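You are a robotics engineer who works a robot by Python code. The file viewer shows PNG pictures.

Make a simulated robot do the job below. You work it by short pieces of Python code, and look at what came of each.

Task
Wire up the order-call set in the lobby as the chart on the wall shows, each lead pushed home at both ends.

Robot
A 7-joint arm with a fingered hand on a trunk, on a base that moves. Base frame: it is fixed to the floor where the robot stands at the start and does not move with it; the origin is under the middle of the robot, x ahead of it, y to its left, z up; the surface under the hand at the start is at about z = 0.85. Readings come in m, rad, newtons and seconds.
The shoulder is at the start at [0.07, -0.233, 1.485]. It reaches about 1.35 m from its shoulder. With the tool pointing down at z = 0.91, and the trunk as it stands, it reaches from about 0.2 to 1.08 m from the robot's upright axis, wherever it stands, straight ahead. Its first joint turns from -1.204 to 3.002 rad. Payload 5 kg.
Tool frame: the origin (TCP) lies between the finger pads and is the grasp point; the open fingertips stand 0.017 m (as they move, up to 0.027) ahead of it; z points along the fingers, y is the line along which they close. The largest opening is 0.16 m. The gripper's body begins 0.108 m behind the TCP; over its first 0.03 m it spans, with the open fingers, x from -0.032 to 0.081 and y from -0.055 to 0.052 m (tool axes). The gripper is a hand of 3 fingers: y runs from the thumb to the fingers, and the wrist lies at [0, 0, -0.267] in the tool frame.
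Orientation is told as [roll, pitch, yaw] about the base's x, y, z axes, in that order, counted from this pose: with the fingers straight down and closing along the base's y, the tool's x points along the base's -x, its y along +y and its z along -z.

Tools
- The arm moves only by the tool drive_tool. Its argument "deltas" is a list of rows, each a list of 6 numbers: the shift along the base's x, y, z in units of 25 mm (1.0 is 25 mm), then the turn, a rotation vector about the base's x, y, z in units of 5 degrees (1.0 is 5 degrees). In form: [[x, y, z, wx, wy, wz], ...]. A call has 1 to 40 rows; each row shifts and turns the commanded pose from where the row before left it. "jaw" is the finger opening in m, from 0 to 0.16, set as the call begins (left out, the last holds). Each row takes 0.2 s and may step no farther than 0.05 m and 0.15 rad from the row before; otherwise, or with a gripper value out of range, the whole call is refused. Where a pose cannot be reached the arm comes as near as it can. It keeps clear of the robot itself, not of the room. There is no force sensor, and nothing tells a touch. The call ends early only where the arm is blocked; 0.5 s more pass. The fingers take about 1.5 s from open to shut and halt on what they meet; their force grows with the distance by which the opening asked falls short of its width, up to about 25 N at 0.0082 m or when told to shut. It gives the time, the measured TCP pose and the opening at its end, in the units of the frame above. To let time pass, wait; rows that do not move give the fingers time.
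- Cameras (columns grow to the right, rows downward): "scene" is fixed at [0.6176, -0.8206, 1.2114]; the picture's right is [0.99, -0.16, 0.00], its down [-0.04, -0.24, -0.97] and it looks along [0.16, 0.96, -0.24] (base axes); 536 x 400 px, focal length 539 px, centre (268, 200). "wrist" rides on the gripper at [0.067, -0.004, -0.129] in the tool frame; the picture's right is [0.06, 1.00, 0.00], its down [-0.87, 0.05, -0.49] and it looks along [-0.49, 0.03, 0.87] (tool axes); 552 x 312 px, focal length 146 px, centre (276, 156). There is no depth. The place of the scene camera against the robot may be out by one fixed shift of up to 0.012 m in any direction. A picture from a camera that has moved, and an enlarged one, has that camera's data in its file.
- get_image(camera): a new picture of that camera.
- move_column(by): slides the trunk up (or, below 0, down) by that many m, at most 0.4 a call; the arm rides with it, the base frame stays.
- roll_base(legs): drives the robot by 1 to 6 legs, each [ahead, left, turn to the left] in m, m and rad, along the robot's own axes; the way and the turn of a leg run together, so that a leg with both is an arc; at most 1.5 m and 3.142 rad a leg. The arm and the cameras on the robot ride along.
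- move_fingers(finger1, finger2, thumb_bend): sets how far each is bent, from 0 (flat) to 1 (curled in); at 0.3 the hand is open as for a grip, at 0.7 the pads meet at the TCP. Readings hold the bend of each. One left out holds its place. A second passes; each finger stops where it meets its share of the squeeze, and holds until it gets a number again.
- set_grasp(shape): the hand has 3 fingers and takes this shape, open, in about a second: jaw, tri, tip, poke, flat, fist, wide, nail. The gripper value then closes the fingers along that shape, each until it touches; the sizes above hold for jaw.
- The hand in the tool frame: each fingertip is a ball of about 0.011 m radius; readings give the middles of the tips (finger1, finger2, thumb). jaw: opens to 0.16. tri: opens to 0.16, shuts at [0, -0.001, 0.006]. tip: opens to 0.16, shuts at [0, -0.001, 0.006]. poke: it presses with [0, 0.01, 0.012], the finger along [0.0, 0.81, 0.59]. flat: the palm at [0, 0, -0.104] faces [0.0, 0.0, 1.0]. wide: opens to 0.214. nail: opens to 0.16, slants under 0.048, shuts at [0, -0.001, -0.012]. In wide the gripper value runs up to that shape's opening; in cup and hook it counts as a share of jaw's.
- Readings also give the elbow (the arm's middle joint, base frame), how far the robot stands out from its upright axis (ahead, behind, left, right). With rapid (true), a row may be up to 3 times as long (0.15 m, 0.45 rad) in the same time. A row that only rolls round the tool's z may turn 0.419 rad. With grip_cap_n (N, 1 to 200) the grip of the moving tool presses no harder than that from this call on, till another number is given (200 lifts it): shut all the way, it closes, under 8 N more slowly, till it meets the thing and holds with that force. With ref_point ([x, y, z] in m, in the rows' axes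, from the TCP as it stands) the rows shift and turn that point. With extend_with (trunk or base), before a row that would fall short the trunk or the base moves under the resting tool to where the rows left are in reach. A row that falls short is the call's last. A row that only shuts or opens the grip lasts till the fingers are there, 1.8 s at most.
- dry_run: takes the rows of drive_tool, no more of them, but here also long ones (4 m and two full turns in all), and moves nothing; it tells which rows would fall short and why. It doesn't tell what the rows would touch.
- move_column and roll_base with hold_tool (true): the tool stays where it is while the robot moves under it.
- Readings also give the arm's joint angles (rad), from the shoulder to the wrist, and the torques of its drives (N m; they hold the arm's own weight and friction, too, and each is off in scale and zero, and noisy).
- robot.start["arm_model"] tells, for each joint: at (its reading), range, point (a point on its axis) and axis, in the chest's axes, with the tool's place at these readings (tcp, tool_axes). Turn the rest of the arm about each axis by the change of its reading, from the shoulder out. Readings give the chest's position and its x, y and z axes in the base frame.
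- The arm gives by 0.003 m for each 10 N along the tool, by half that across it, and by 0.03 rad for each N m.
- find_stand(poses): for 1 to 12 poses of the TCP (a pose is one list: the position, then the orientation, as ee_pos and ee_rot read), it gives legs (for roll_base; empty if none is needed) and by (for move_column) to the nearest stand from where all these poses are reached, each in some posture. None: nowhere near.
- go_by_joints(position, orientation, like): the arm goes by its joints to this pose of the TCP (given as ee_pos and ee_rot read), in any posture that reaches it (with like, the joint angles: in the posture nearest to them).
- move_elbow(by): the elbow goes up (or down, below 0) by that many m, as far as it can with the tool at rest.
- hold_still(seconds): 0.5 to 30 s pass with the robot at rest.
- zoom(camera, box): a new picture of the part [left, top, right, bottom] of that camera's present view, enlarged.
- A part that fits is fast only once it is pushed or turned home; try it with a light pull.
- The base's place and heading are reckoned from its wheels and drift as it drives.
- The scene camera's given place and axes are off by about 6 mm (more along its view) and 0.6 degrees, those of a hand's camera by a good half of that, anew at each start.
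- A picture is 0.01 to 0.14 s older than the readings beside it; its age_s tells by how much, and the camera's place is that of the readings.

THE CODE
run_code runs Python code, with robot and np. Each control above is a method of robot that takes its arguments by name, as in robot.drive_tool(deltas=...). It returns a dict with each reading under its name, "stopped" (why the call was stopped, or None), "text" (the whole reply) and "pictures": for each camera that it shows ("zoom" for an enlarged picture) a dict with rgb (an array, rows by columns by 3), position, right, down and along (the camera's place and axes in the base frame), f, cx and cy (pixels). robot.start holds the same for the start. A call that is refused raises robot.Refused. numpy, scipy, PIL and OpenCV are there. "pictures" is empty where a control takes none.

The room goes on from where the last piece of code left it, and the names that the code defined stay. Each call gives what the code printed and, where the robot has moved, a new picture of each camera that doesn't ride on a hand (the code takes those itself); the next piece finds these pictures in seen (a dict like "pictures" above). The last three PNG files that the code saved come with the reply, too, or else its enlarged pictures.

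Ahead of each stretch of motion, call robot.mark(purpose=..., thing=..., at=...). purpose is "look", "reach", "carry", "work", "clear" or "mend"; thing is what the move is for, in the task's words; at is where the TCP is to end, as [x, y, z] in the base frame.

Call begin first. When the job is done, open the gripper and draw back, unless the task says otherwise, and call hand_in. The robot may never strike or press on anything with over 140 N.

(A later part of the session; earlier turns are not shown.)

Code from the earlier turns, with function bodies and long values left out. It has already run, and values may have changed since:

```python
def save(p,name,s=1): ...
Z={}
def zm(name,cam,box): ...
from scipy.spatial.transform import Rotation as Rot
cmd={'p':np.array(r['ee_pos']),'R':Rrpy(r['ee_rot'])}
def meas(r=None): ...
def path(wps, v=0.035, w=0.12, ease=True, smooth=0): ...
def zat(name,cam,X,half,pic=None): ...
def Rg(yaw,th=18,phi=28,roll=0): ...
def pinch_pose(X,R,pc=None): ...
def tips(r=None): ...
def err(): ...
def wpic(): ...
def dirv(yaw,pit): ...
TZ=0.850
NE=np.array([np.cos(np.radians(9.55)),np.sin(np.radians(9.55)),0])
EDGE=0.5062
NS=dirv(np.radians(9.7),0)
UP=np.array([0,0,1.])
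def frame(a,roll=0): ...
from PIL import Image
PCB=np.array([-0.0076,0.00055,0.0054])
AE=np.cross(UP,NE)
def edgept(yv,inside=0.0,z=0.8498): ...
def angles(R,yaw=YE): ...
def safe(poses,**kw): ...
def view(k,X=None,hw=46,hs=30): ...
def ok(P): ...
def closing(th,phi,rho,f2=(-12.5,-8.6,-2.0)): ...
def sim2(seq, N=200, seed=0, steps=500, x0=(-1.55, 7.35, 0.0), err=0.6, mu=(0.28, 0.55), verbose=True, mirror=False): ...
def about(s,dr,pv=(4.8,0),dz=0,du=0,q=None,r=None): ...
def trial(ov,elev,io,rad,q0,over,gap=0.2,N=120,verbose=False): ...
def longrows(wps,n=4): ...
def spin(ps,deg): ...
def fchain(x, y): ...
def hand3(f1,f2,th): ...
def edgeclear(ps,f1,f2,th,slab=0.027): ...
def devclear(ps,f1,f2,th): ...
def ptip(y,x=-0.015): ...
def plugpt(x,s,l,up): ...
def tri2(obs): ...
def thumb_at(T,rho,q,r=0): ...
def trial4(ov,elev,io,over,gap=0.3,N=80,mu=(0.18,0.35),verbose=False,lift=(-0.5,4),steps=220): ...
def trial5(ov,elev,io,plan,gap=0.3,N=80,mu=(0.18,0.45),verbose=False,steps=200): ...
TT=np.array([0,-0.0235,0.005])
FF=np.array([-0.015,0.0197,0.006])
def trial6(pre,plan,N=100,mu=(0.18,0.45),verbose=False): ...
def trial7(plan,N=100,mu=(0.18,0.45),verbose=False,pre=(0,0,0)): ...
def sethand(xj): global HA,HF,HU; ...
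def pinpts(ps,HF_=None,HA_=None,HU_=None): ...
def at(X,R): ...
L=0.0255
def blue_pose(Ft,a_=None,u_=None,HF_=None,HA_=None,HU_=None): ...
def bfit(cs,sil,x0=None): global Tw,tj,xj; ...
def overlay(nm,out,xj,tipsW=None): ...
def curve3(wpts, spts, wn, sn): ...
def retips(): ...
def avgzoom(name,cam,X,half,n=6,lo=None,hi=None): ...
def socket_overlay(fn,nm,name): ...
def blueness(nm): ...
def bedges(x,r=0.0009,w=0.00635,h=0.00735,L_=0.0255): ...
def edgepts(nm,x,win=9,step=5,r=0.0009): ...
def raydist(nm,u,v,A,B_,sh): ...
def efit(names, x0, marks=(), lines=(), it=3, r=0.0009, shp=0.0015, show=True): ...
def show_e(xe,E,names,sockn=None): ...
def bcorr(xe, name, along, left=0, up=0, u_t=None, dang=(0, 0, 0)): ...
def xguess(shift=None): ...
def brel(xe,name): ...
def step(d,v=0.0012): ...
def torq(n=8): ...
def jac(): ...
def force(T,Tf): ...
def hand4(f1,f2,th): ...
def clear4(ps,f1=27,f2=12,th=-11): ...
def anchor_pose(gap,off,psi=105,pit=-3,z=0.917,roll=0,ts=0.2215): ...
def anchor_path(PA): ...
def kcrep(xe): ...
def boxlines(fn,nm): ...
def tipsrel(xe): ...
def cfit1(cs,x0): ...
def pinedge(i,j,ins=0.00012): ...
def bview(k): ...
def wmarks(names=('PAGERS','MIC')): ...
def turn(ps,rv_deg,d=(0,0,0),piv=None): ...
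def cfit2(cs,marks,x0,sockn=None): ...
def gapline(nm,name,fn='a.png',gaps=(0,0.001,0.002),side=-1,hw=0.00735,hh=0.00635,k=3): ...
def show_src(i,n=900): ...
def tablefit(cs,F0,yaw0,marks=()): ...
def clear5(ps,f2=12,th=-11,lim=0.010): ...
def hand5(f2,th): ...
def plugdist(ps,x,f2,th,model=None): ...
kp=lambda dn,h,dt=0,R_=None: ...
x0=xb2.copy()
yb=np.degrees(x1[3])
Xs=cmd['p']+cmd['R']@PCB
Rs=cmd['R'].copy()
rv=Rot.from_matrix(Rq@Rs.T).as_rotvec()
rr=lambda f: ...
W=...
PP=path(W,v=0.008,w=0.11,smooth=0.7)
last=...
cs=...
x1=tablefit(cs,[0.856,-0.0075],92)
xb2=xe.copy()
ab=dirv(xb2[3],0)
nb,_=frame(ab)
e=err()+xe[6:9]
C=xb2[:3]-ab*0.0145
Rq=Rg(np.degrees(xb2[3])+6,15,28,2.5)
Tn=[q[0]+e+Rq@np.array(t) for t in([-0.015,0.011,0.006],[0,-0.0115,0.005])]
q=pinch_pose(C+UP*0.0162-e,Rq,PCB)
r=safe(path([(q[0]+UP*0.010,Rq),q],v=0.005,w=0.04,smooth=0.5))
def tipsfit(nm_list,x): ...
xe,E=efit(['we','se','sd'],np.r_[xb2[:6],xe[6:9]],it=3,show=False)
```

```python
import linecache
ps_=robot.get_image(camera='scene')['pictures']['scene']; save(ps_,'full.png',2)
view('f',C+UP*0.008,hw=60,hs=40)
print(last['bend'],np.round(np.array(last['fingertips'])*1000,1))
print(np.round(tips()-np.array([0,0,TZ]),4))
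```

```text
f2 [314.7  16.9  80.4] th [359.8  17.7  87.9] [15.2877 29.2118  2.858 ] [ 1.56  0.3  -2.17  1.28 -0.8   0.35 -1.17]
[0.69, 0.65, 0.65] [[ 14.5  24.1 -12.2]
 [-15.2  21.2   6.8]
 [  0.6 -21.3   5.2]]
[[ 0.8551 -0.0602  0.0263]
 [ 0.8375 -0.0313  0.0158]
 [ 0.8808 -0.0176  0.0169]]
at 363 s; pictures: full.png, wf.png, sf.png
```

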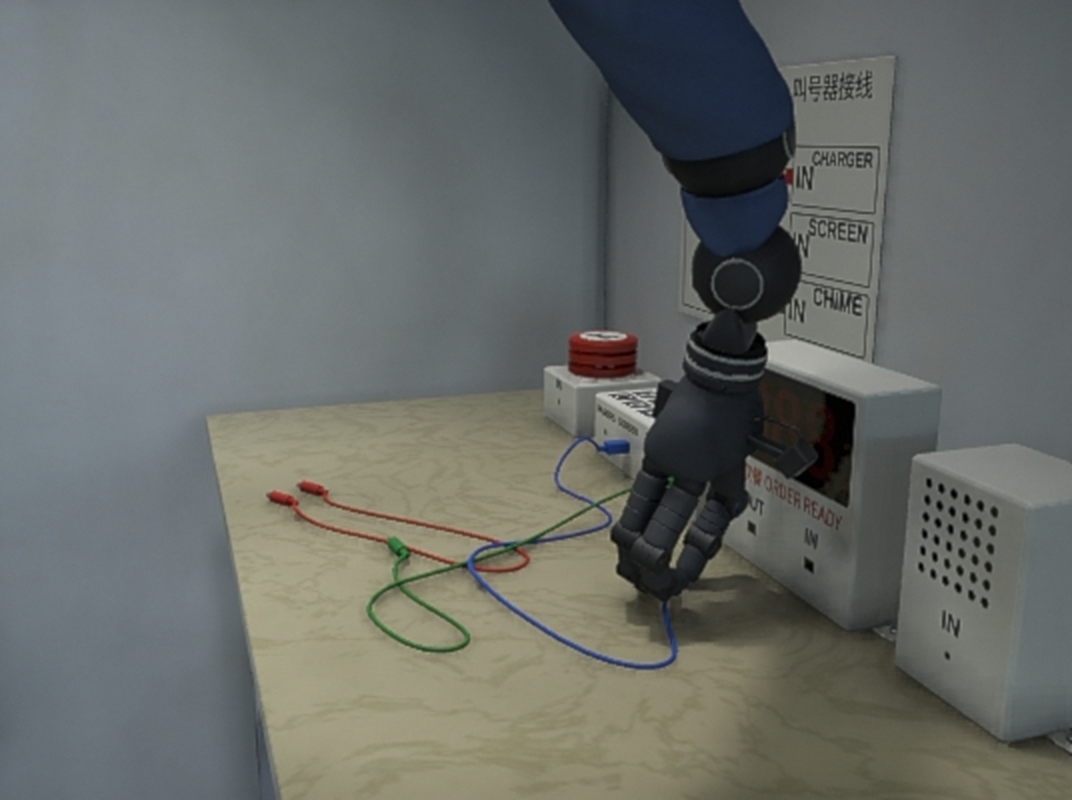

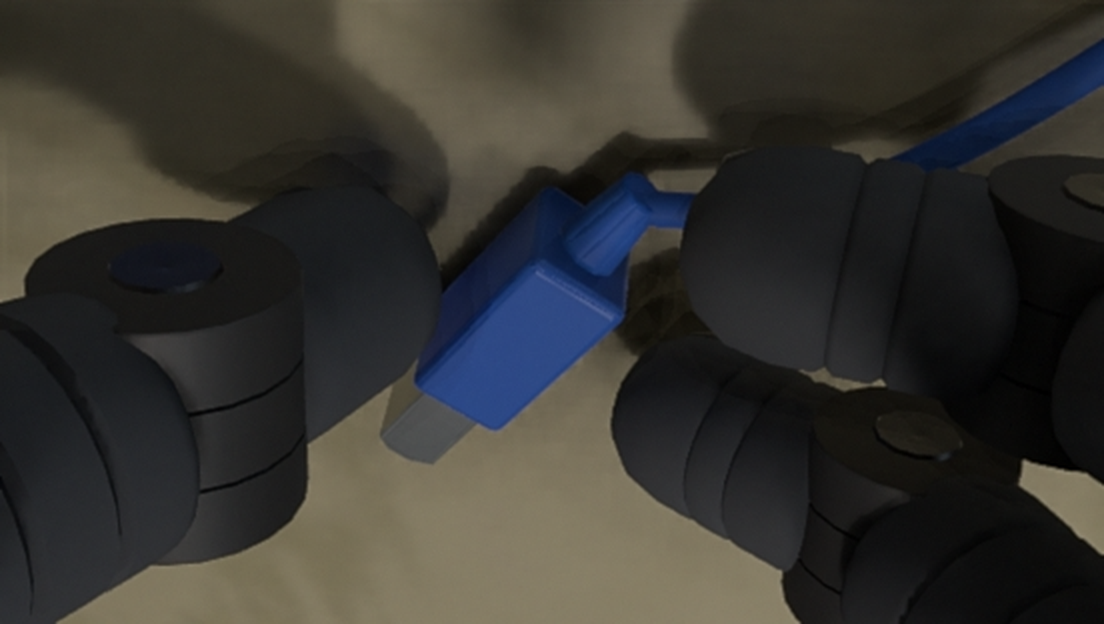

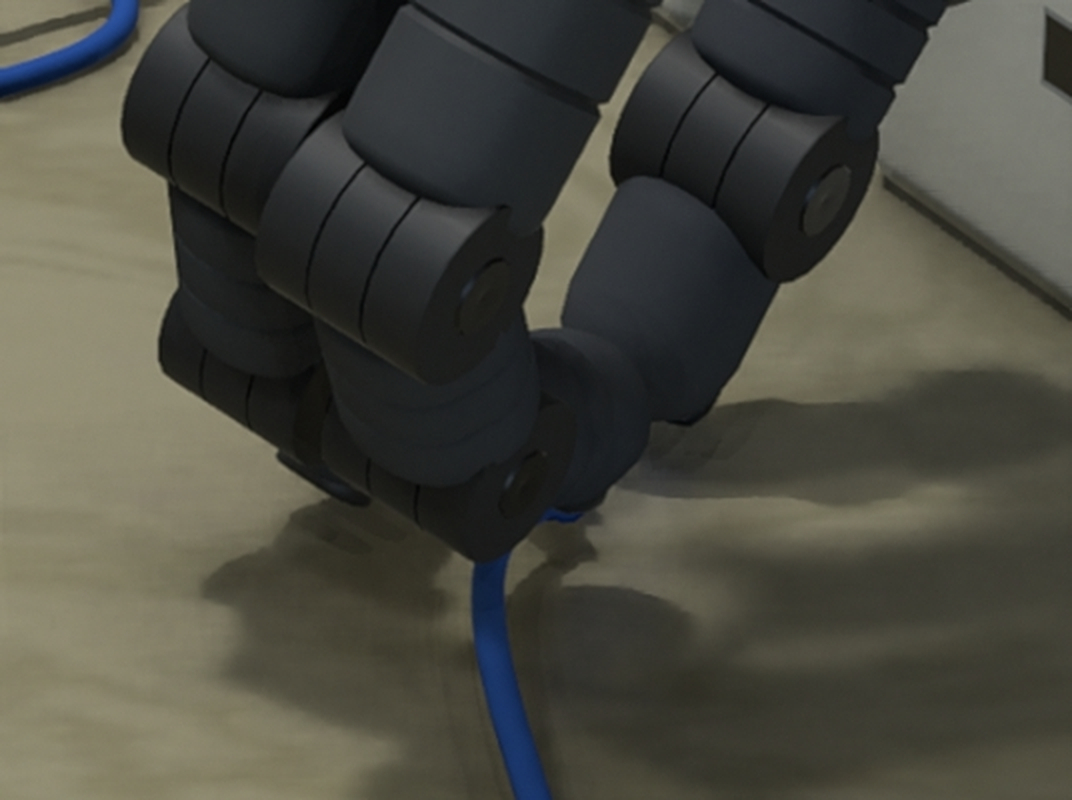

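```python
import re
keys=sorted([int(k[4:]) for k in linecache.cache if re.fullmatch(r'code\d+',k)])
P=(cmd['p']-UP*0.0017+dirv(xb2[3],0)*0.001,cmd['R'].copy())
robot.mark(purpose='reach',thing='blue lead, second plug',at=[float(v) for v in P[0]])
r=safe([P,P])
print(np.round((tips()-np.array([0,0,TZ]))*1000,1), last['joint torques'])
last=robot.move_fingers(finger2=0.70,thumb_bend=0.705); print(np.round(np.array(last['fingertips'])*1000,1).tolist(),last['bend'],last['joint torques'])
print(np.round((tips()-np.array([0,0,TZ]))*1000,1))
view('g',C+UP*0.008,hw=46,hs=30)
```

```text
err mm [-0.4  0.8 -0.1] deg [ 0.33  0.1  -0.17]
[[854.1 -58.1  24. ]
 [836.5 -29.2  13.5]
 [879.8 -15.5  14.6]] [63.26, 0.3, 14.75, -2.9, 1.01, 0.17, 0.11]
[[14.5, 24.1, -12.2], [-15.0, 13.6, 8.4], [-0.8, -11.9, 4.4]] [0.69, 0.68, 0.7] [61.68, 3.32, 12.8, -2.4, 0.42, 0.01, 0.25]
[[855.8 -59.3  25. ]
 [844.3 -25.5  13.6]
 [873.4 -21.6  16.1]]
f2 [315.6  15.6  81.2] th [360.8  16.6  88.6] [15.4492 29.1593  2.6793] [ 1.56  0.3  -2.17  1.28 -0.8   0.35 -1.17]
at 365 s; pictures: scene, wg.png, sg.png
```

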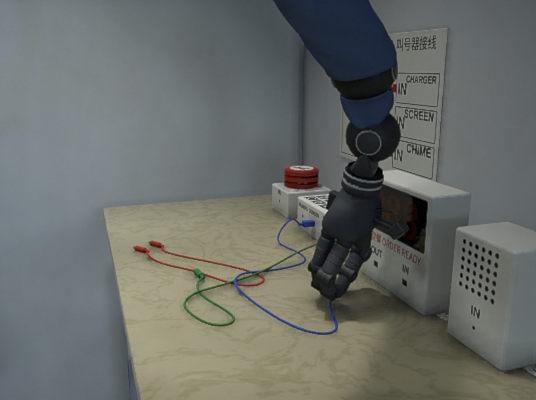

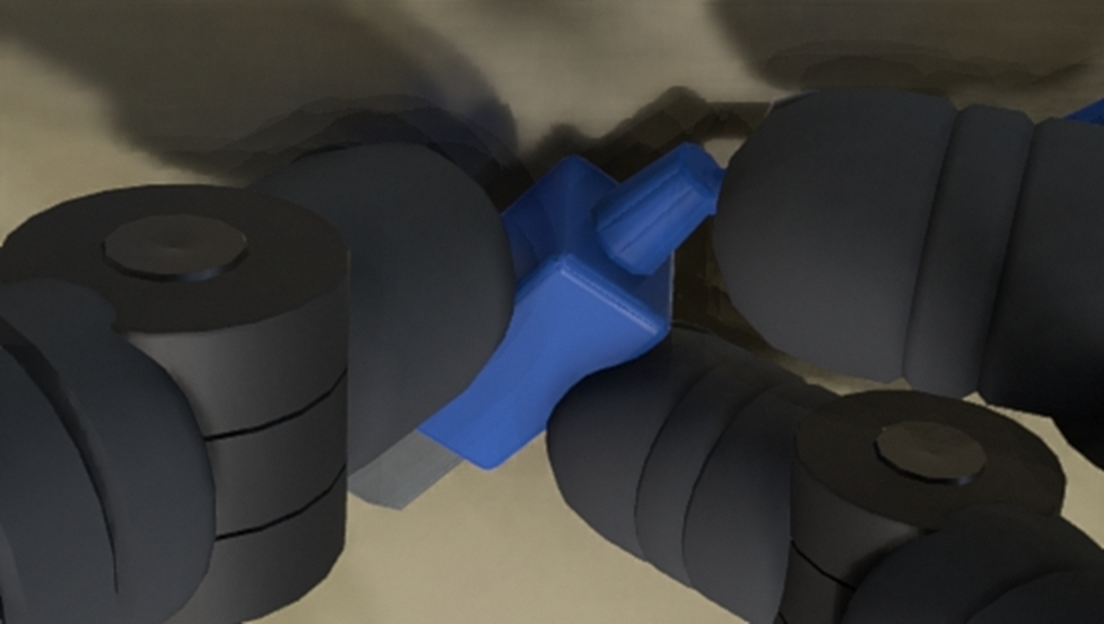

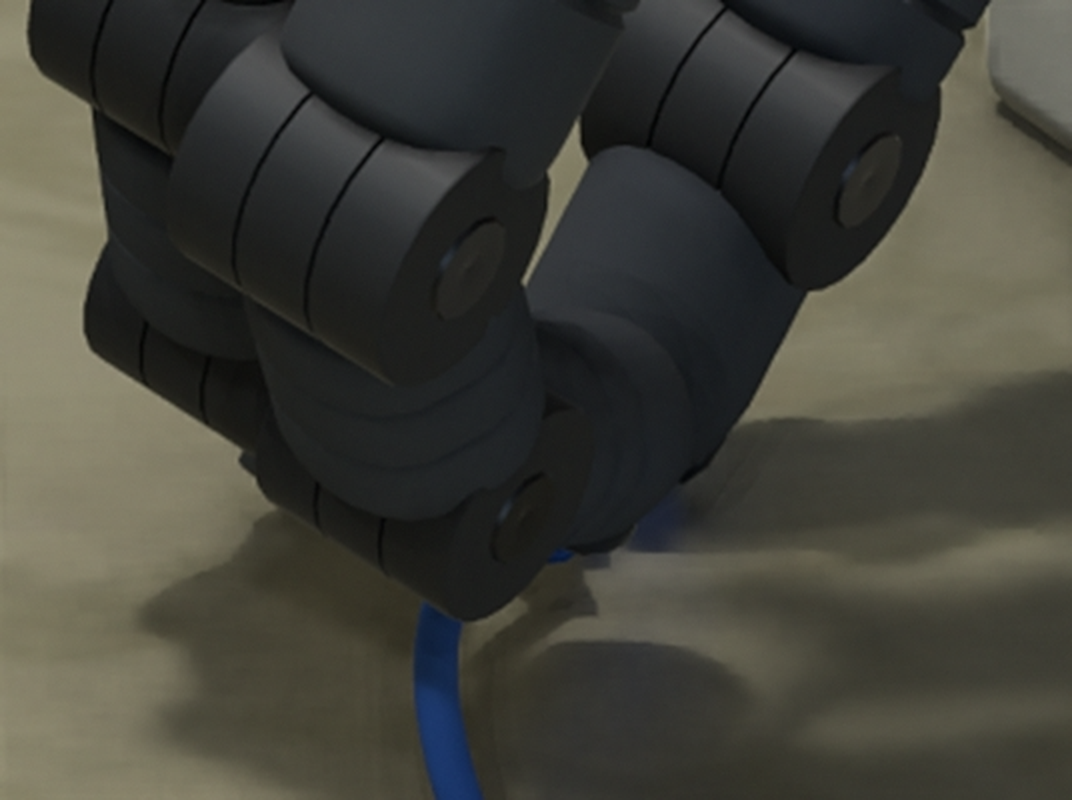

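```python
p0,Rp=cmd['p'].copy(),cmd['R'].copy()
robot.mark(purpose='carry',thing='blue lead, second plug',at=[float(v) for v in p0+UP*0.018-NS*0.006])
r=safe([(p0+UP*h/1000-NS*b/1000,Rp) for h,b in((1,0),(2.5,0),(4.5,0.3),(7,1),(10.5,2.2),(14.5,4),(18,6))])
p,R=meas(); view('h',p+R@PCB-UP*0.006,hw=46,hs=34); print(np.round(np.array(last['fingertips'])*1000,1).tolist(),last['bend'])
```

```text
err mm [-0.4 -1.  -1.3] deg [0.52 0.05 0.25]
f2 [307.7  31.3  80.7] th [352.8  32.3  88.5] [15.4486 29.6506  2.8867] [ 1.58  0.31 -2.16  1.32 -0.81  0.34 -1.16]
[[14.5, 24.1, -12.2], [-15.0, 13.6, 8.4], [-0.8, -11.9, 4.4]] [0.69, 0.68, 0.7]
at 367 s; pictures: scene, wh.png, sh.png
```

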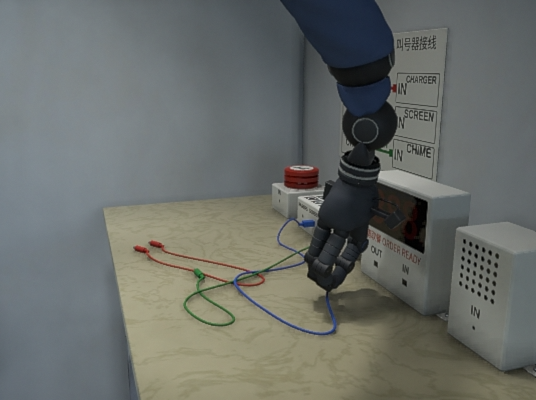

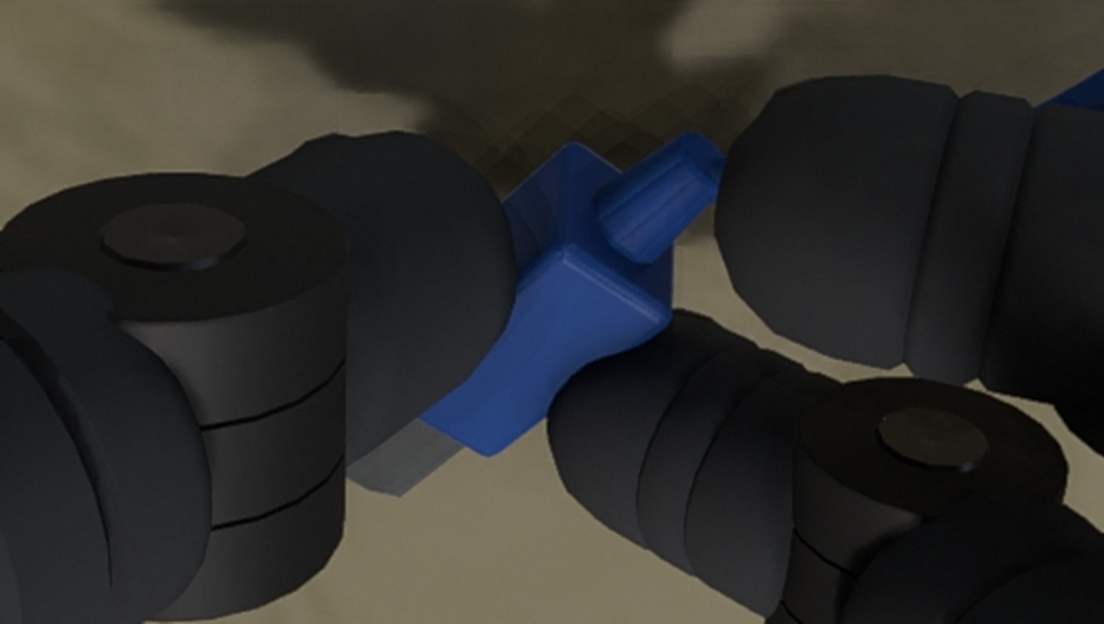

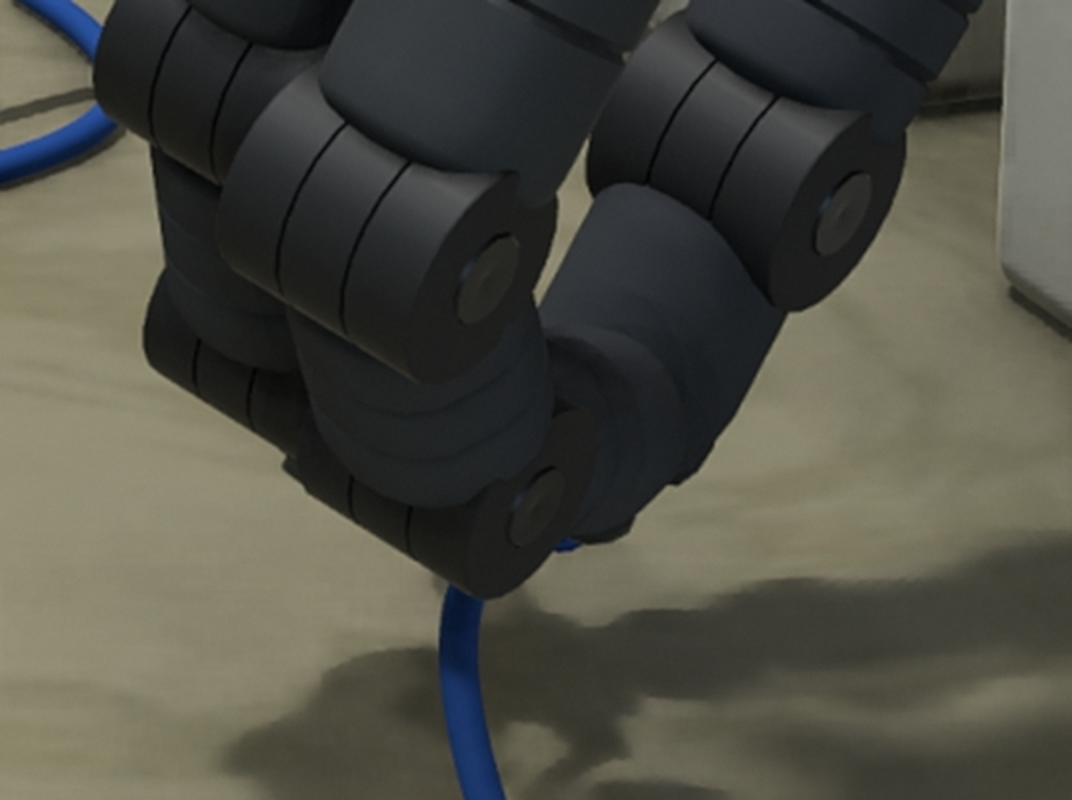

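```python
print(FF,TT,e,EDGE)
for yv in (-0.02,-0.06,-0.10,-0.16):
    Eq=edgept(yv)
    Ra=Rg(118,15,28,2.5); Rb=Rg(115,48,22,-56.3)
    W=[pinch_pose([0.72,-0.075,0.897],Rg(102,15,28,2.5),PCB),pinch_pose(edgept(yv-0.06,0.02,0.885),Rg(105,15,28,2.5),PCB),pinch_pose(Eq+UP*0.016,Ra,PCB),pinch_pose(Eq+UP*0.03,Rg(116,35,25,-25),PCB),(Eq-NE*0.0117-UP*0.0087-Rb@FF,Rb)]
    print(yv,ok(longrows(W)))
```

```text
[-0.015   0.0197  0.006 ] [ 0.     -0.0235  0.005 ] [ 0.0014  0.0005 -0.0004] 0.5062
-0.02 OK
-0.06 OK
-0.1 OK
-0.16 OK
at 367 s; pictures: scene
```

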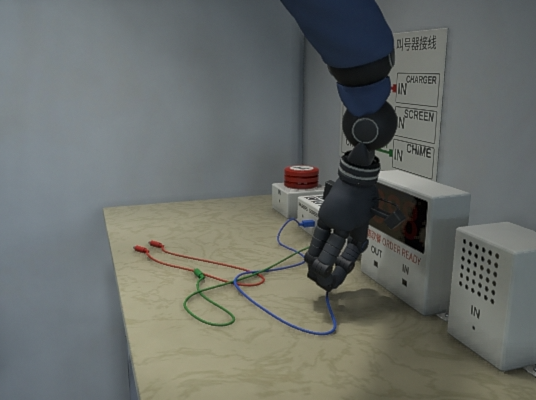

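```python
cs=[('wh',L,-1,1,565,252),('wh',L,1,1,670,320),('wh',0,1,1,492,455),('wh',L,-1,-1,573,143),('wh',0,-1,1,420,417)]
p,R=meas(); x0=np.r_[xb2[:3]+UP*0.016-NS*0.006,xb2[3],0,0,0,0,0]
xe=cfit2(cs,[],x0); sethand(xe); tipsrel(xe)
YV=-0.07
def upose(Cc,yaw):
    a_=dirv(np.radians(yaw),0); return blue_pose(np.array(Cc)+a_*0.013,a_,UP)
Pend=upose(edgept(YV-0.004,0.004,0.8498+0.00735+0.005),114); print(angles(Pend[1],114))
W=[pinch_pose([0.78,-0.055,0.897],Rg(101,15,28,2.5),PCB),pinch_pose([0.63,-0.135,0.897],Rg(100,15,28,2.5),PCB),pinch_pose(edgept(YV-0.07,0.028,0.886),Rg(108,15,28,2.5),PCB),Pend]
PP=path(W,v=0.02,w=0.08,smooth=1.2); print(len(PP),ok(PP))
robot.mark(purpose='carry',thing='blue lead, second plug, to the counter edge',at=[float(v) for v in Pend[0]])
r=safe(PP)
E1=edgept(YV); p,R=meas(); view('i',p+R@PCB-UP*0.008,hw=46,hs=36)
```

```text
rms 2.15 [94.2  1.1 -5.4] [ 0. -0.  0.]
HF [-22.   -4.7  25.1] HA [-0.793 -0.559  0.242] HU [-0.292  0.001 -0.956]
f1 n/u/s [-1.7 25.  54.1]
f2 n/u/s [ 8.7 13.9 19.8]
th n/u/s [-20.7  13.6  17.8]
[13.9997 35.1476  9.7103]
22 OK
err mm [-1.2 -1.1  0.7] deg [ 0.19 -0.08  0.16]
f2 [-8.9 29.2 74.3] th [30.7 25.9 97. ] [11.2868 49.8632 12.8198] [ 1.58  0.52 -2.18  1.98 -0.9   0.05 -1.21]
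at 372 s; pictures: scene, wi.png, si.png
```

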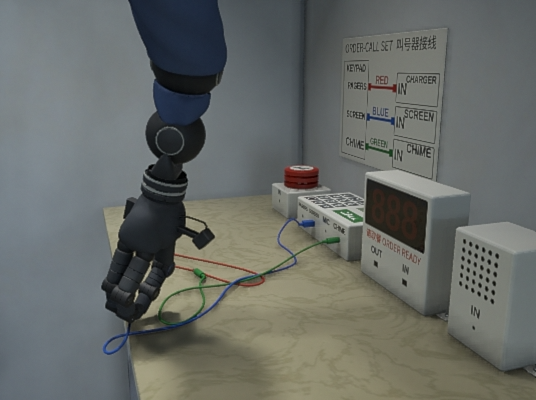

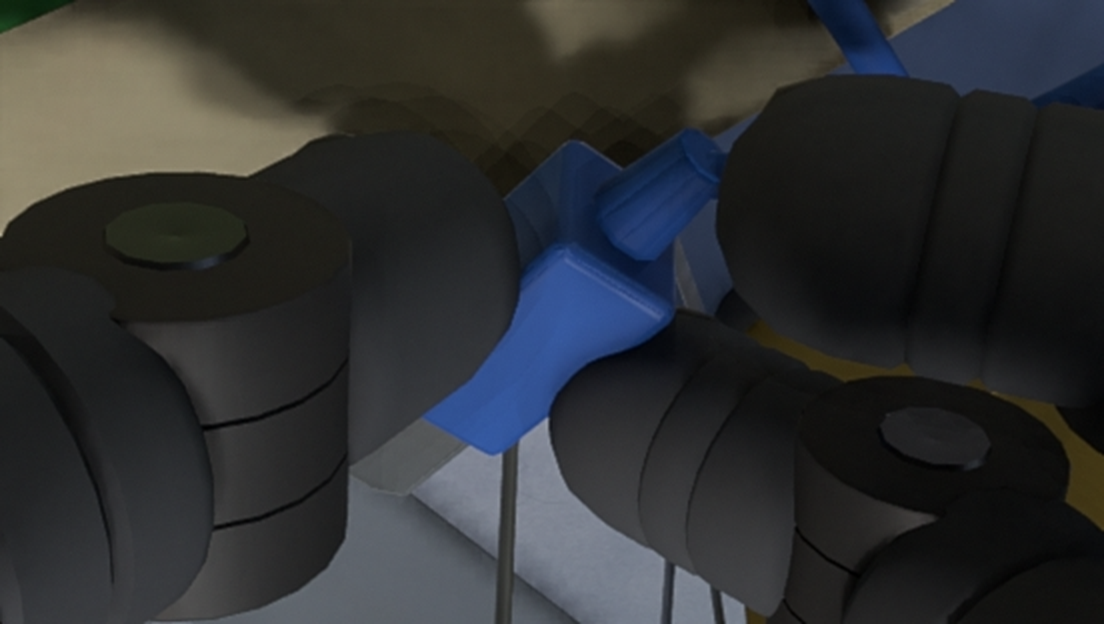

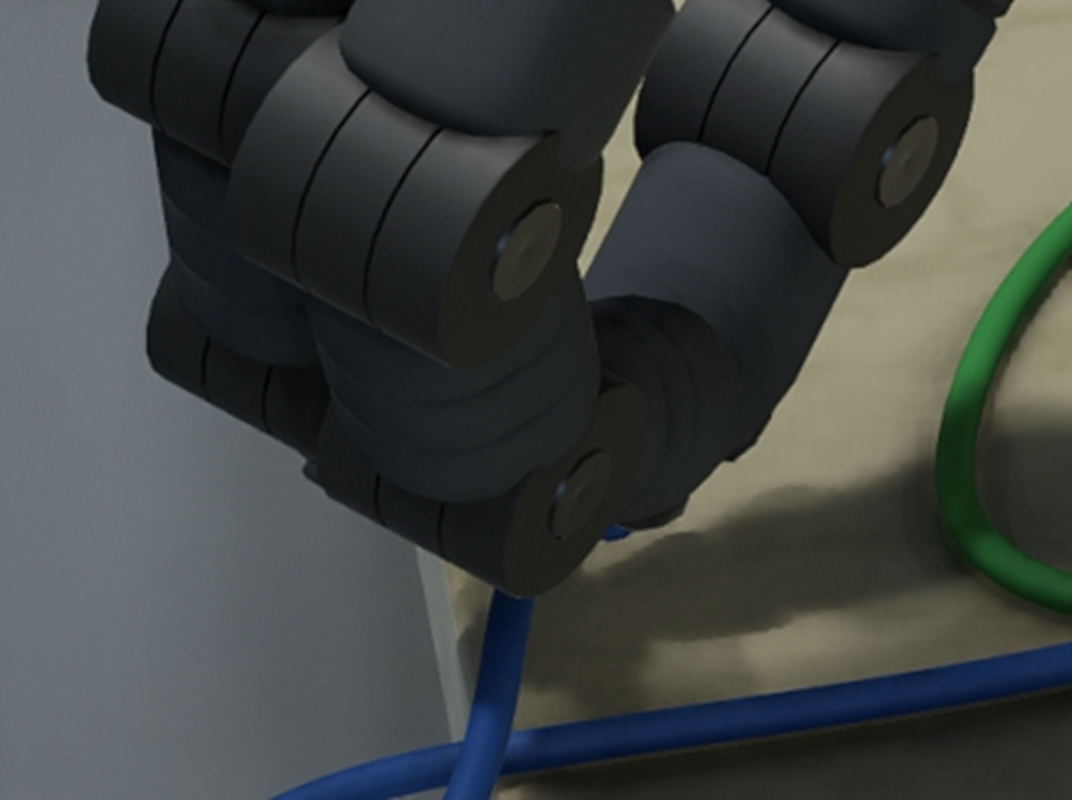

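```python
zm('sloop','scene',[85,280,225,385]); 
pw=wpic(); save(pw,'wfull.png',2)
zm('sall','scene',[90,190,370,400])
```

```text
at 372 s; pictures: sloop.png, wfull.png, sall.png
```

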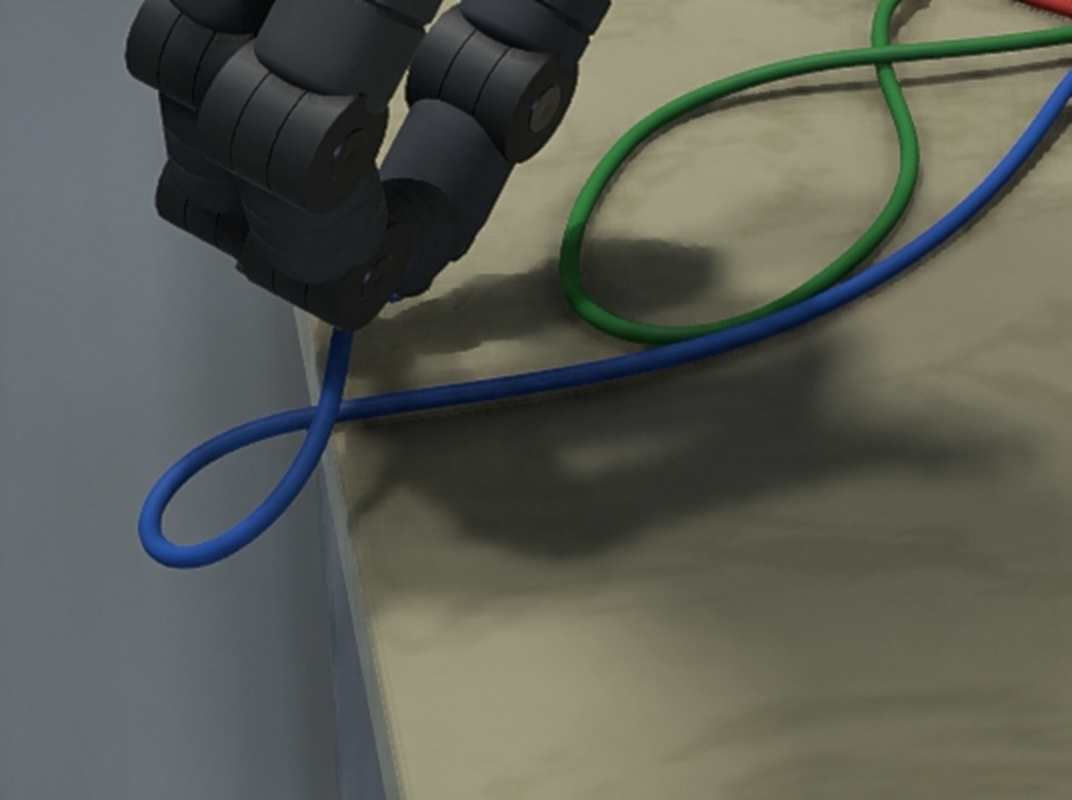

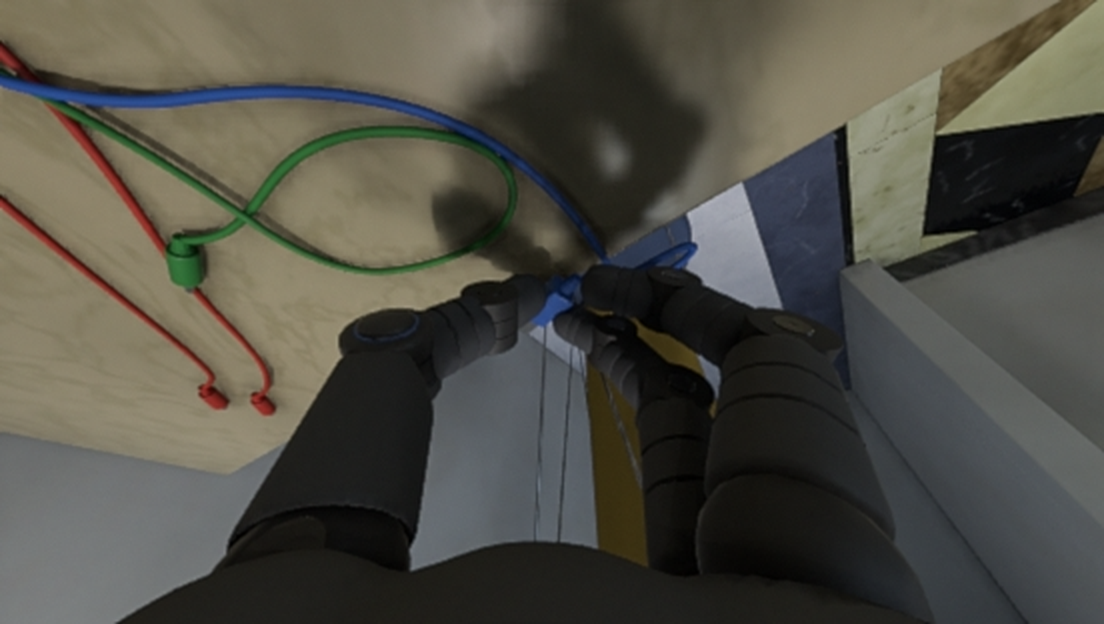

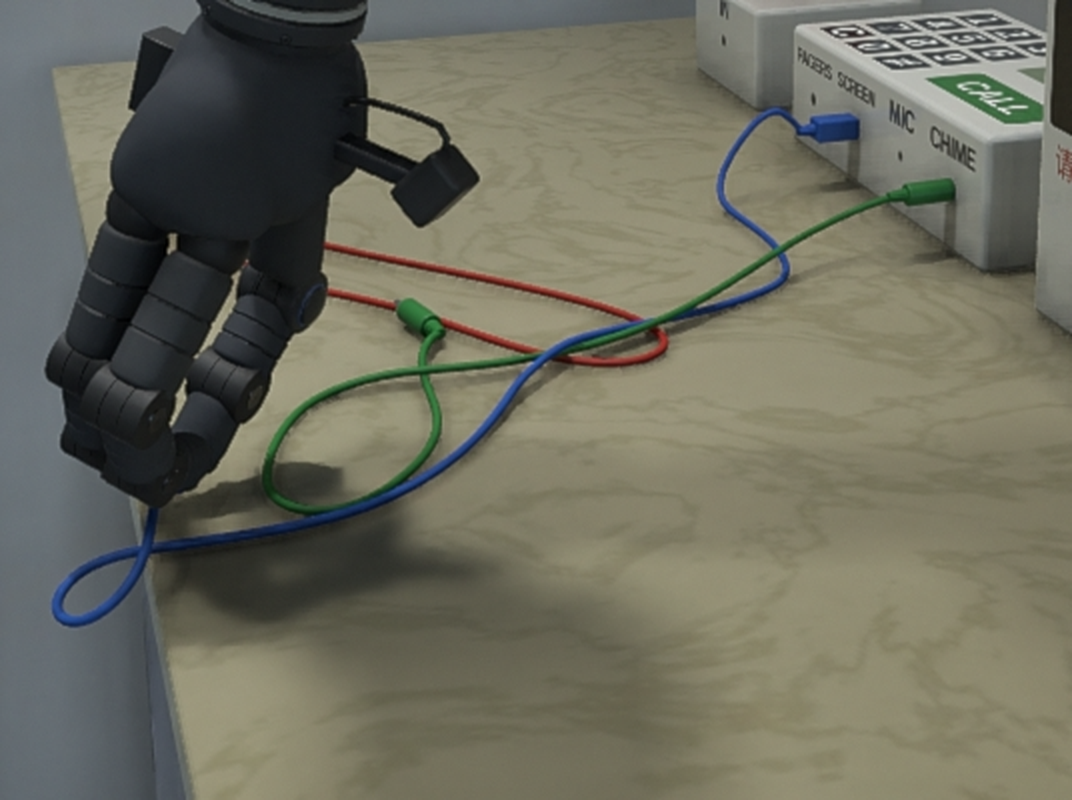

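```python
Rb=Rg(115,48,22,-56.3); ps=(E1-NE*0.0117-UP*0.0087-Rb@FF,Rb)
def uz1(X): return np.round([(X-E1)@NE*1000,(X[2]-E1[2])*1000,(X-E1)@AE*1000],1)
for nm,t in (('f2',FF*1000),('th',TT*1000),('f1 tucked',(15,24,-12)),('dip',(15,50,-20)),('pip',(15,66,-55)),('f1 open',(15,91,6)),('cam',(67,-4,-129))):
    print(nm,uz1(ps[0]+Rb@np.array(t)/1000))
print(last["joints allow a turn about the tool's z of"])
zm('wloop','wrist',[270,95,370,152])
Z['wfull']=pw
```

```text
f2 [-11.7  -8.7  -0. ]
th [10.6 30.6  7. ]
f1 tucked [  8.9  -8.1 -28.6]
dip [  0.8 -29.2 -43.8]
pip [-14.3 -31.  -79.1]
f1 open [  1.2 -76.8 -34.3]
cam [  22.8   57.6 -141.2]
[4.363, -1.92]
at 372 s; pictures: wloop.png
```

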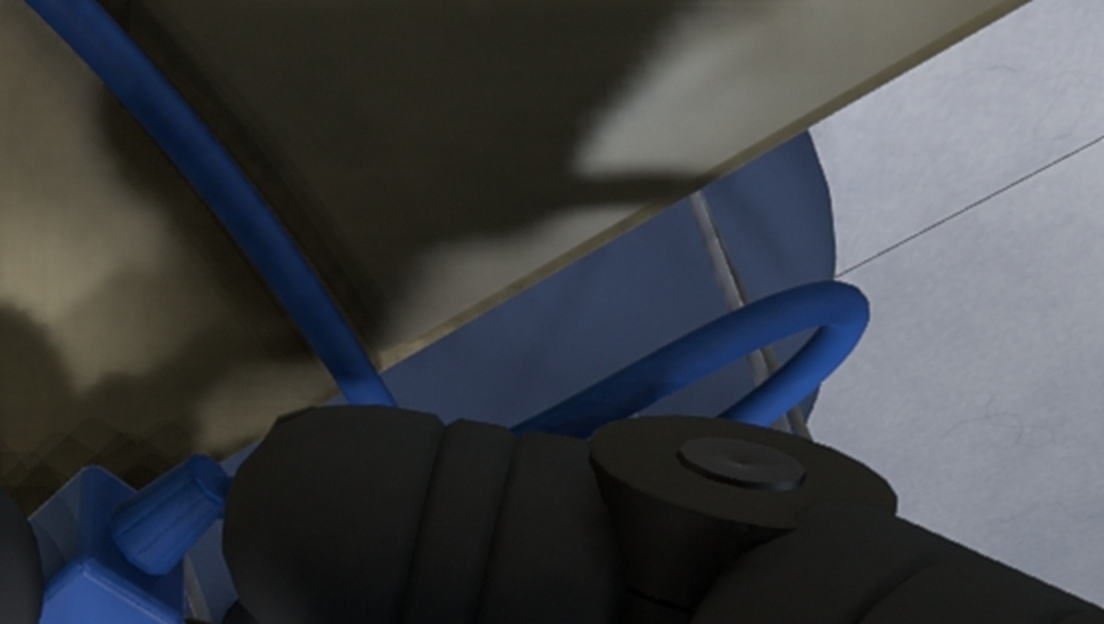

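```python
st=robot.start['pictures']['scene']; im=Image.fromarray(np.asarray(st['rgb'])).crop((100,190,480,400)); im.resize((im.width*3,im.height*3),Image.LANCZOS).save('a.png')
sw=robot.start['pictures'].get('wrist')
if sw is not None: save(sw,'b.png',2)
print([k for k in Z.keys()][:80])
```

```text
['s_red', 's_blue', 's_chime', 'w_red', 'w_blue', 'w_key', 's_key', 's_chg', 's_hand', 's_h1', 'w_g1', 's_h1b', 'w_h1', 's_h2', 'w_h2', 's_h3', 'w_g3', 'w3_sock', 'w3_red', 'w3_g', 's_g', 'w_g', 'w_g0', 's_fing', 's_edge', 'w_edge', 's_g2', 'w_g2', 'w_k', 'w_out', 'w_in', 'w_b5', 'w_gt', 's', 'w', 's0', 'w0', 'w6_b', 'w6_s', 's_blue2', 'wA', 'wB', 'sA', 'wC', 'sG', 'sBl', 'sB', 'wE', 'wF', 'sC', 'wD', 'sD', 'sE', 'sF', 'wG', 'wH', 'sH', 'wI', 'sI', 'wJ', 'sJ', 'wK', 'sK', 'wL', 'sL', 'wM', 'sM', 'wN', 'sN', 'wO', 'sO', 'big', 'wP', 'sP', 'wQ', 'sQ', 'wR', 'sR', 'wS', 'sS']
at 372 s; pictures: a.png, b.png
```

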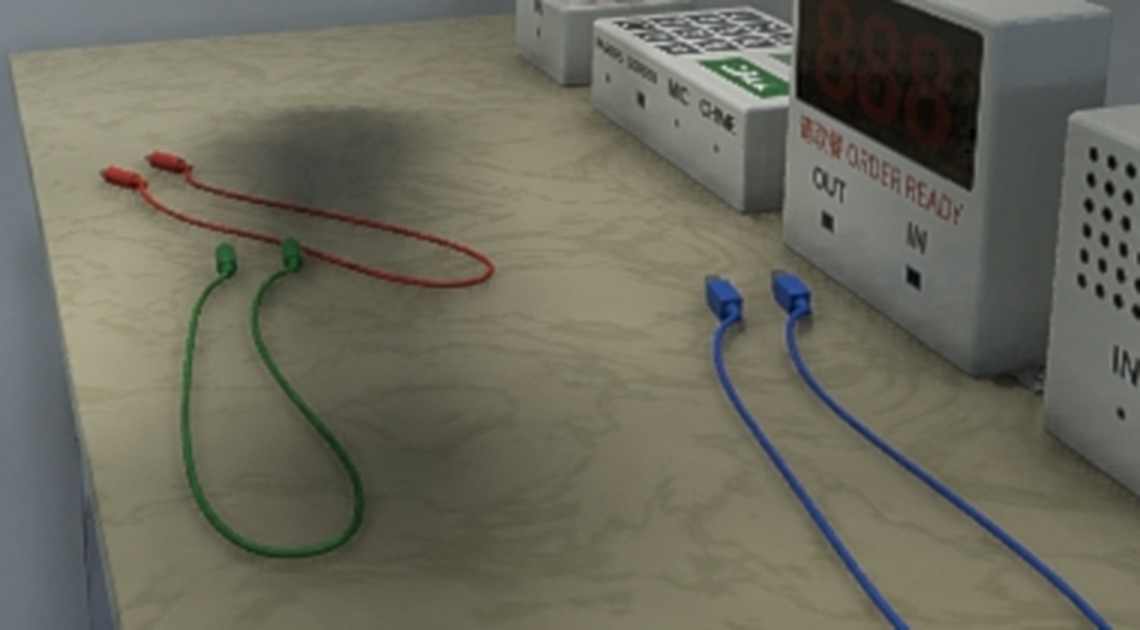

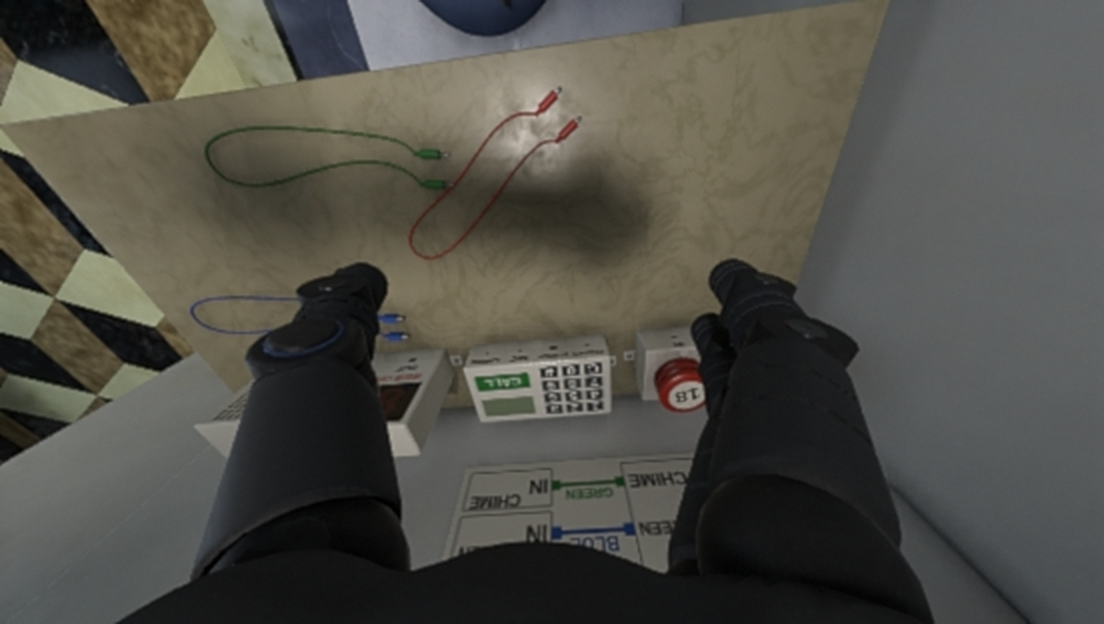

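```python
W=[pinch_pose([0.555,-0.10,0.935],Rg(128,15,28,2.5),PCB),pinch_pose([0.575,-0.185,1.0],Rg(150,15,28,2.5),PCB)]
PP=path(W,v=0.018,w=0.075,smooth=1.2); print(len(PP),ok(PP))
robot.mark(purpose='mend',thing='blue lead: let the loop in its cable fall open',at=[float(v) for v in W[-1][0]])
r=safe(PP); print(np.round(last['joint angles'],2))
zm('sall','scene',[80,170,380,395])
p,R=meas(); zat('wj','wrist',p+R@PCB-UP*0.008,46)
```

```text
12 OK
err mm [-0.6 -1.7  0. ] deg [0.52 0.13 0.17]
[ 1.79  0.68 -2.18  2.04 -1.04  0.21 -1.81]
at 375 s; pictures: scene, sall.png, wj.png
```

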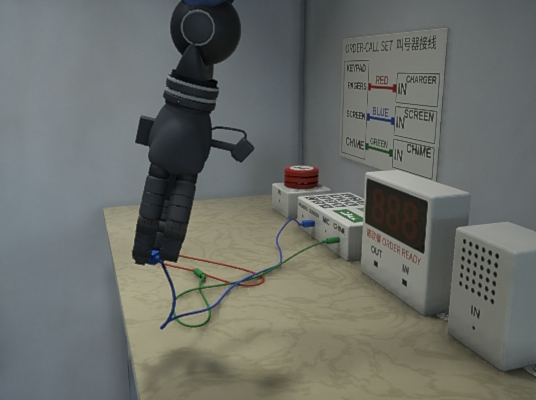

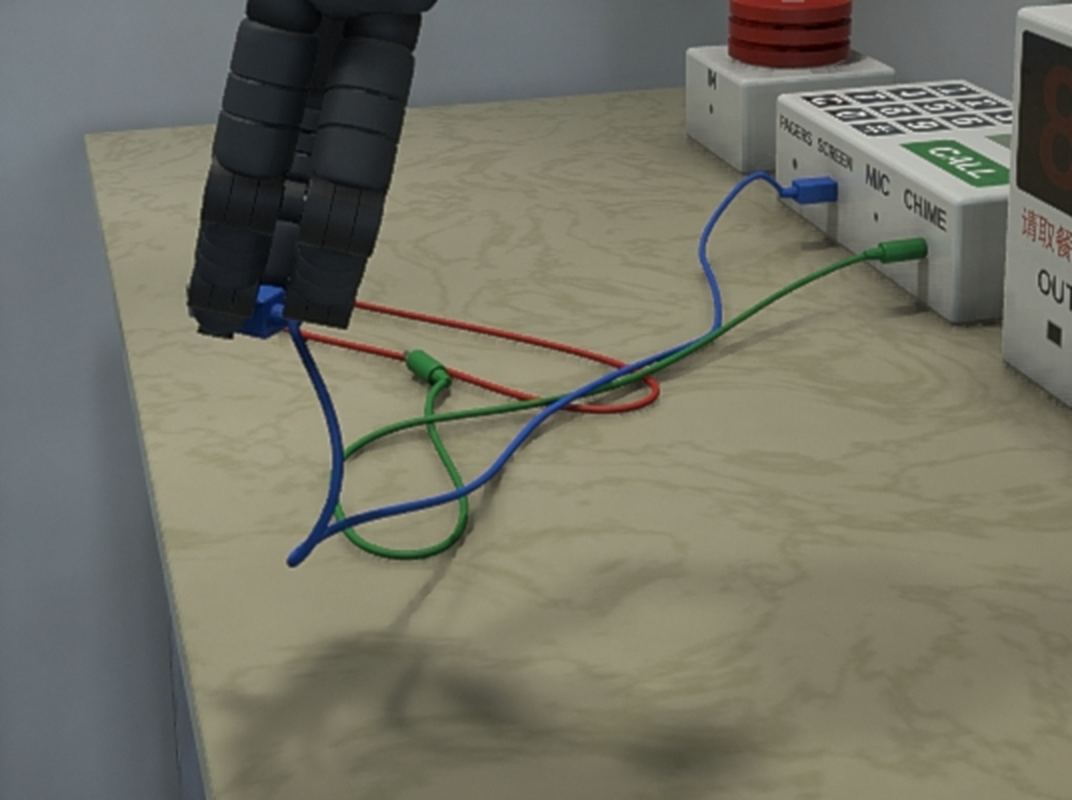

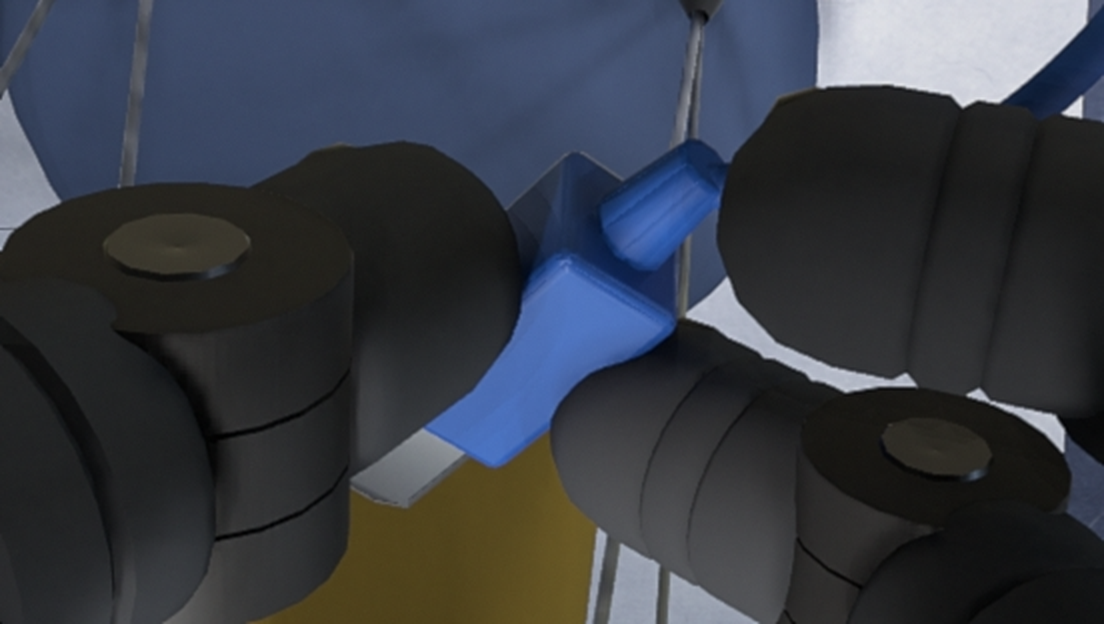

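```python
pw=wpic(); Z['wfull']=pw; save(pw,'wfull.png',2)
zm('wloop','wrist',[200,0,460,147])
zm('sloop','scene',[125,235,255,345])
```

```text
at 375 s; pictures: wfull.png, wloop.png, sloop.png
```

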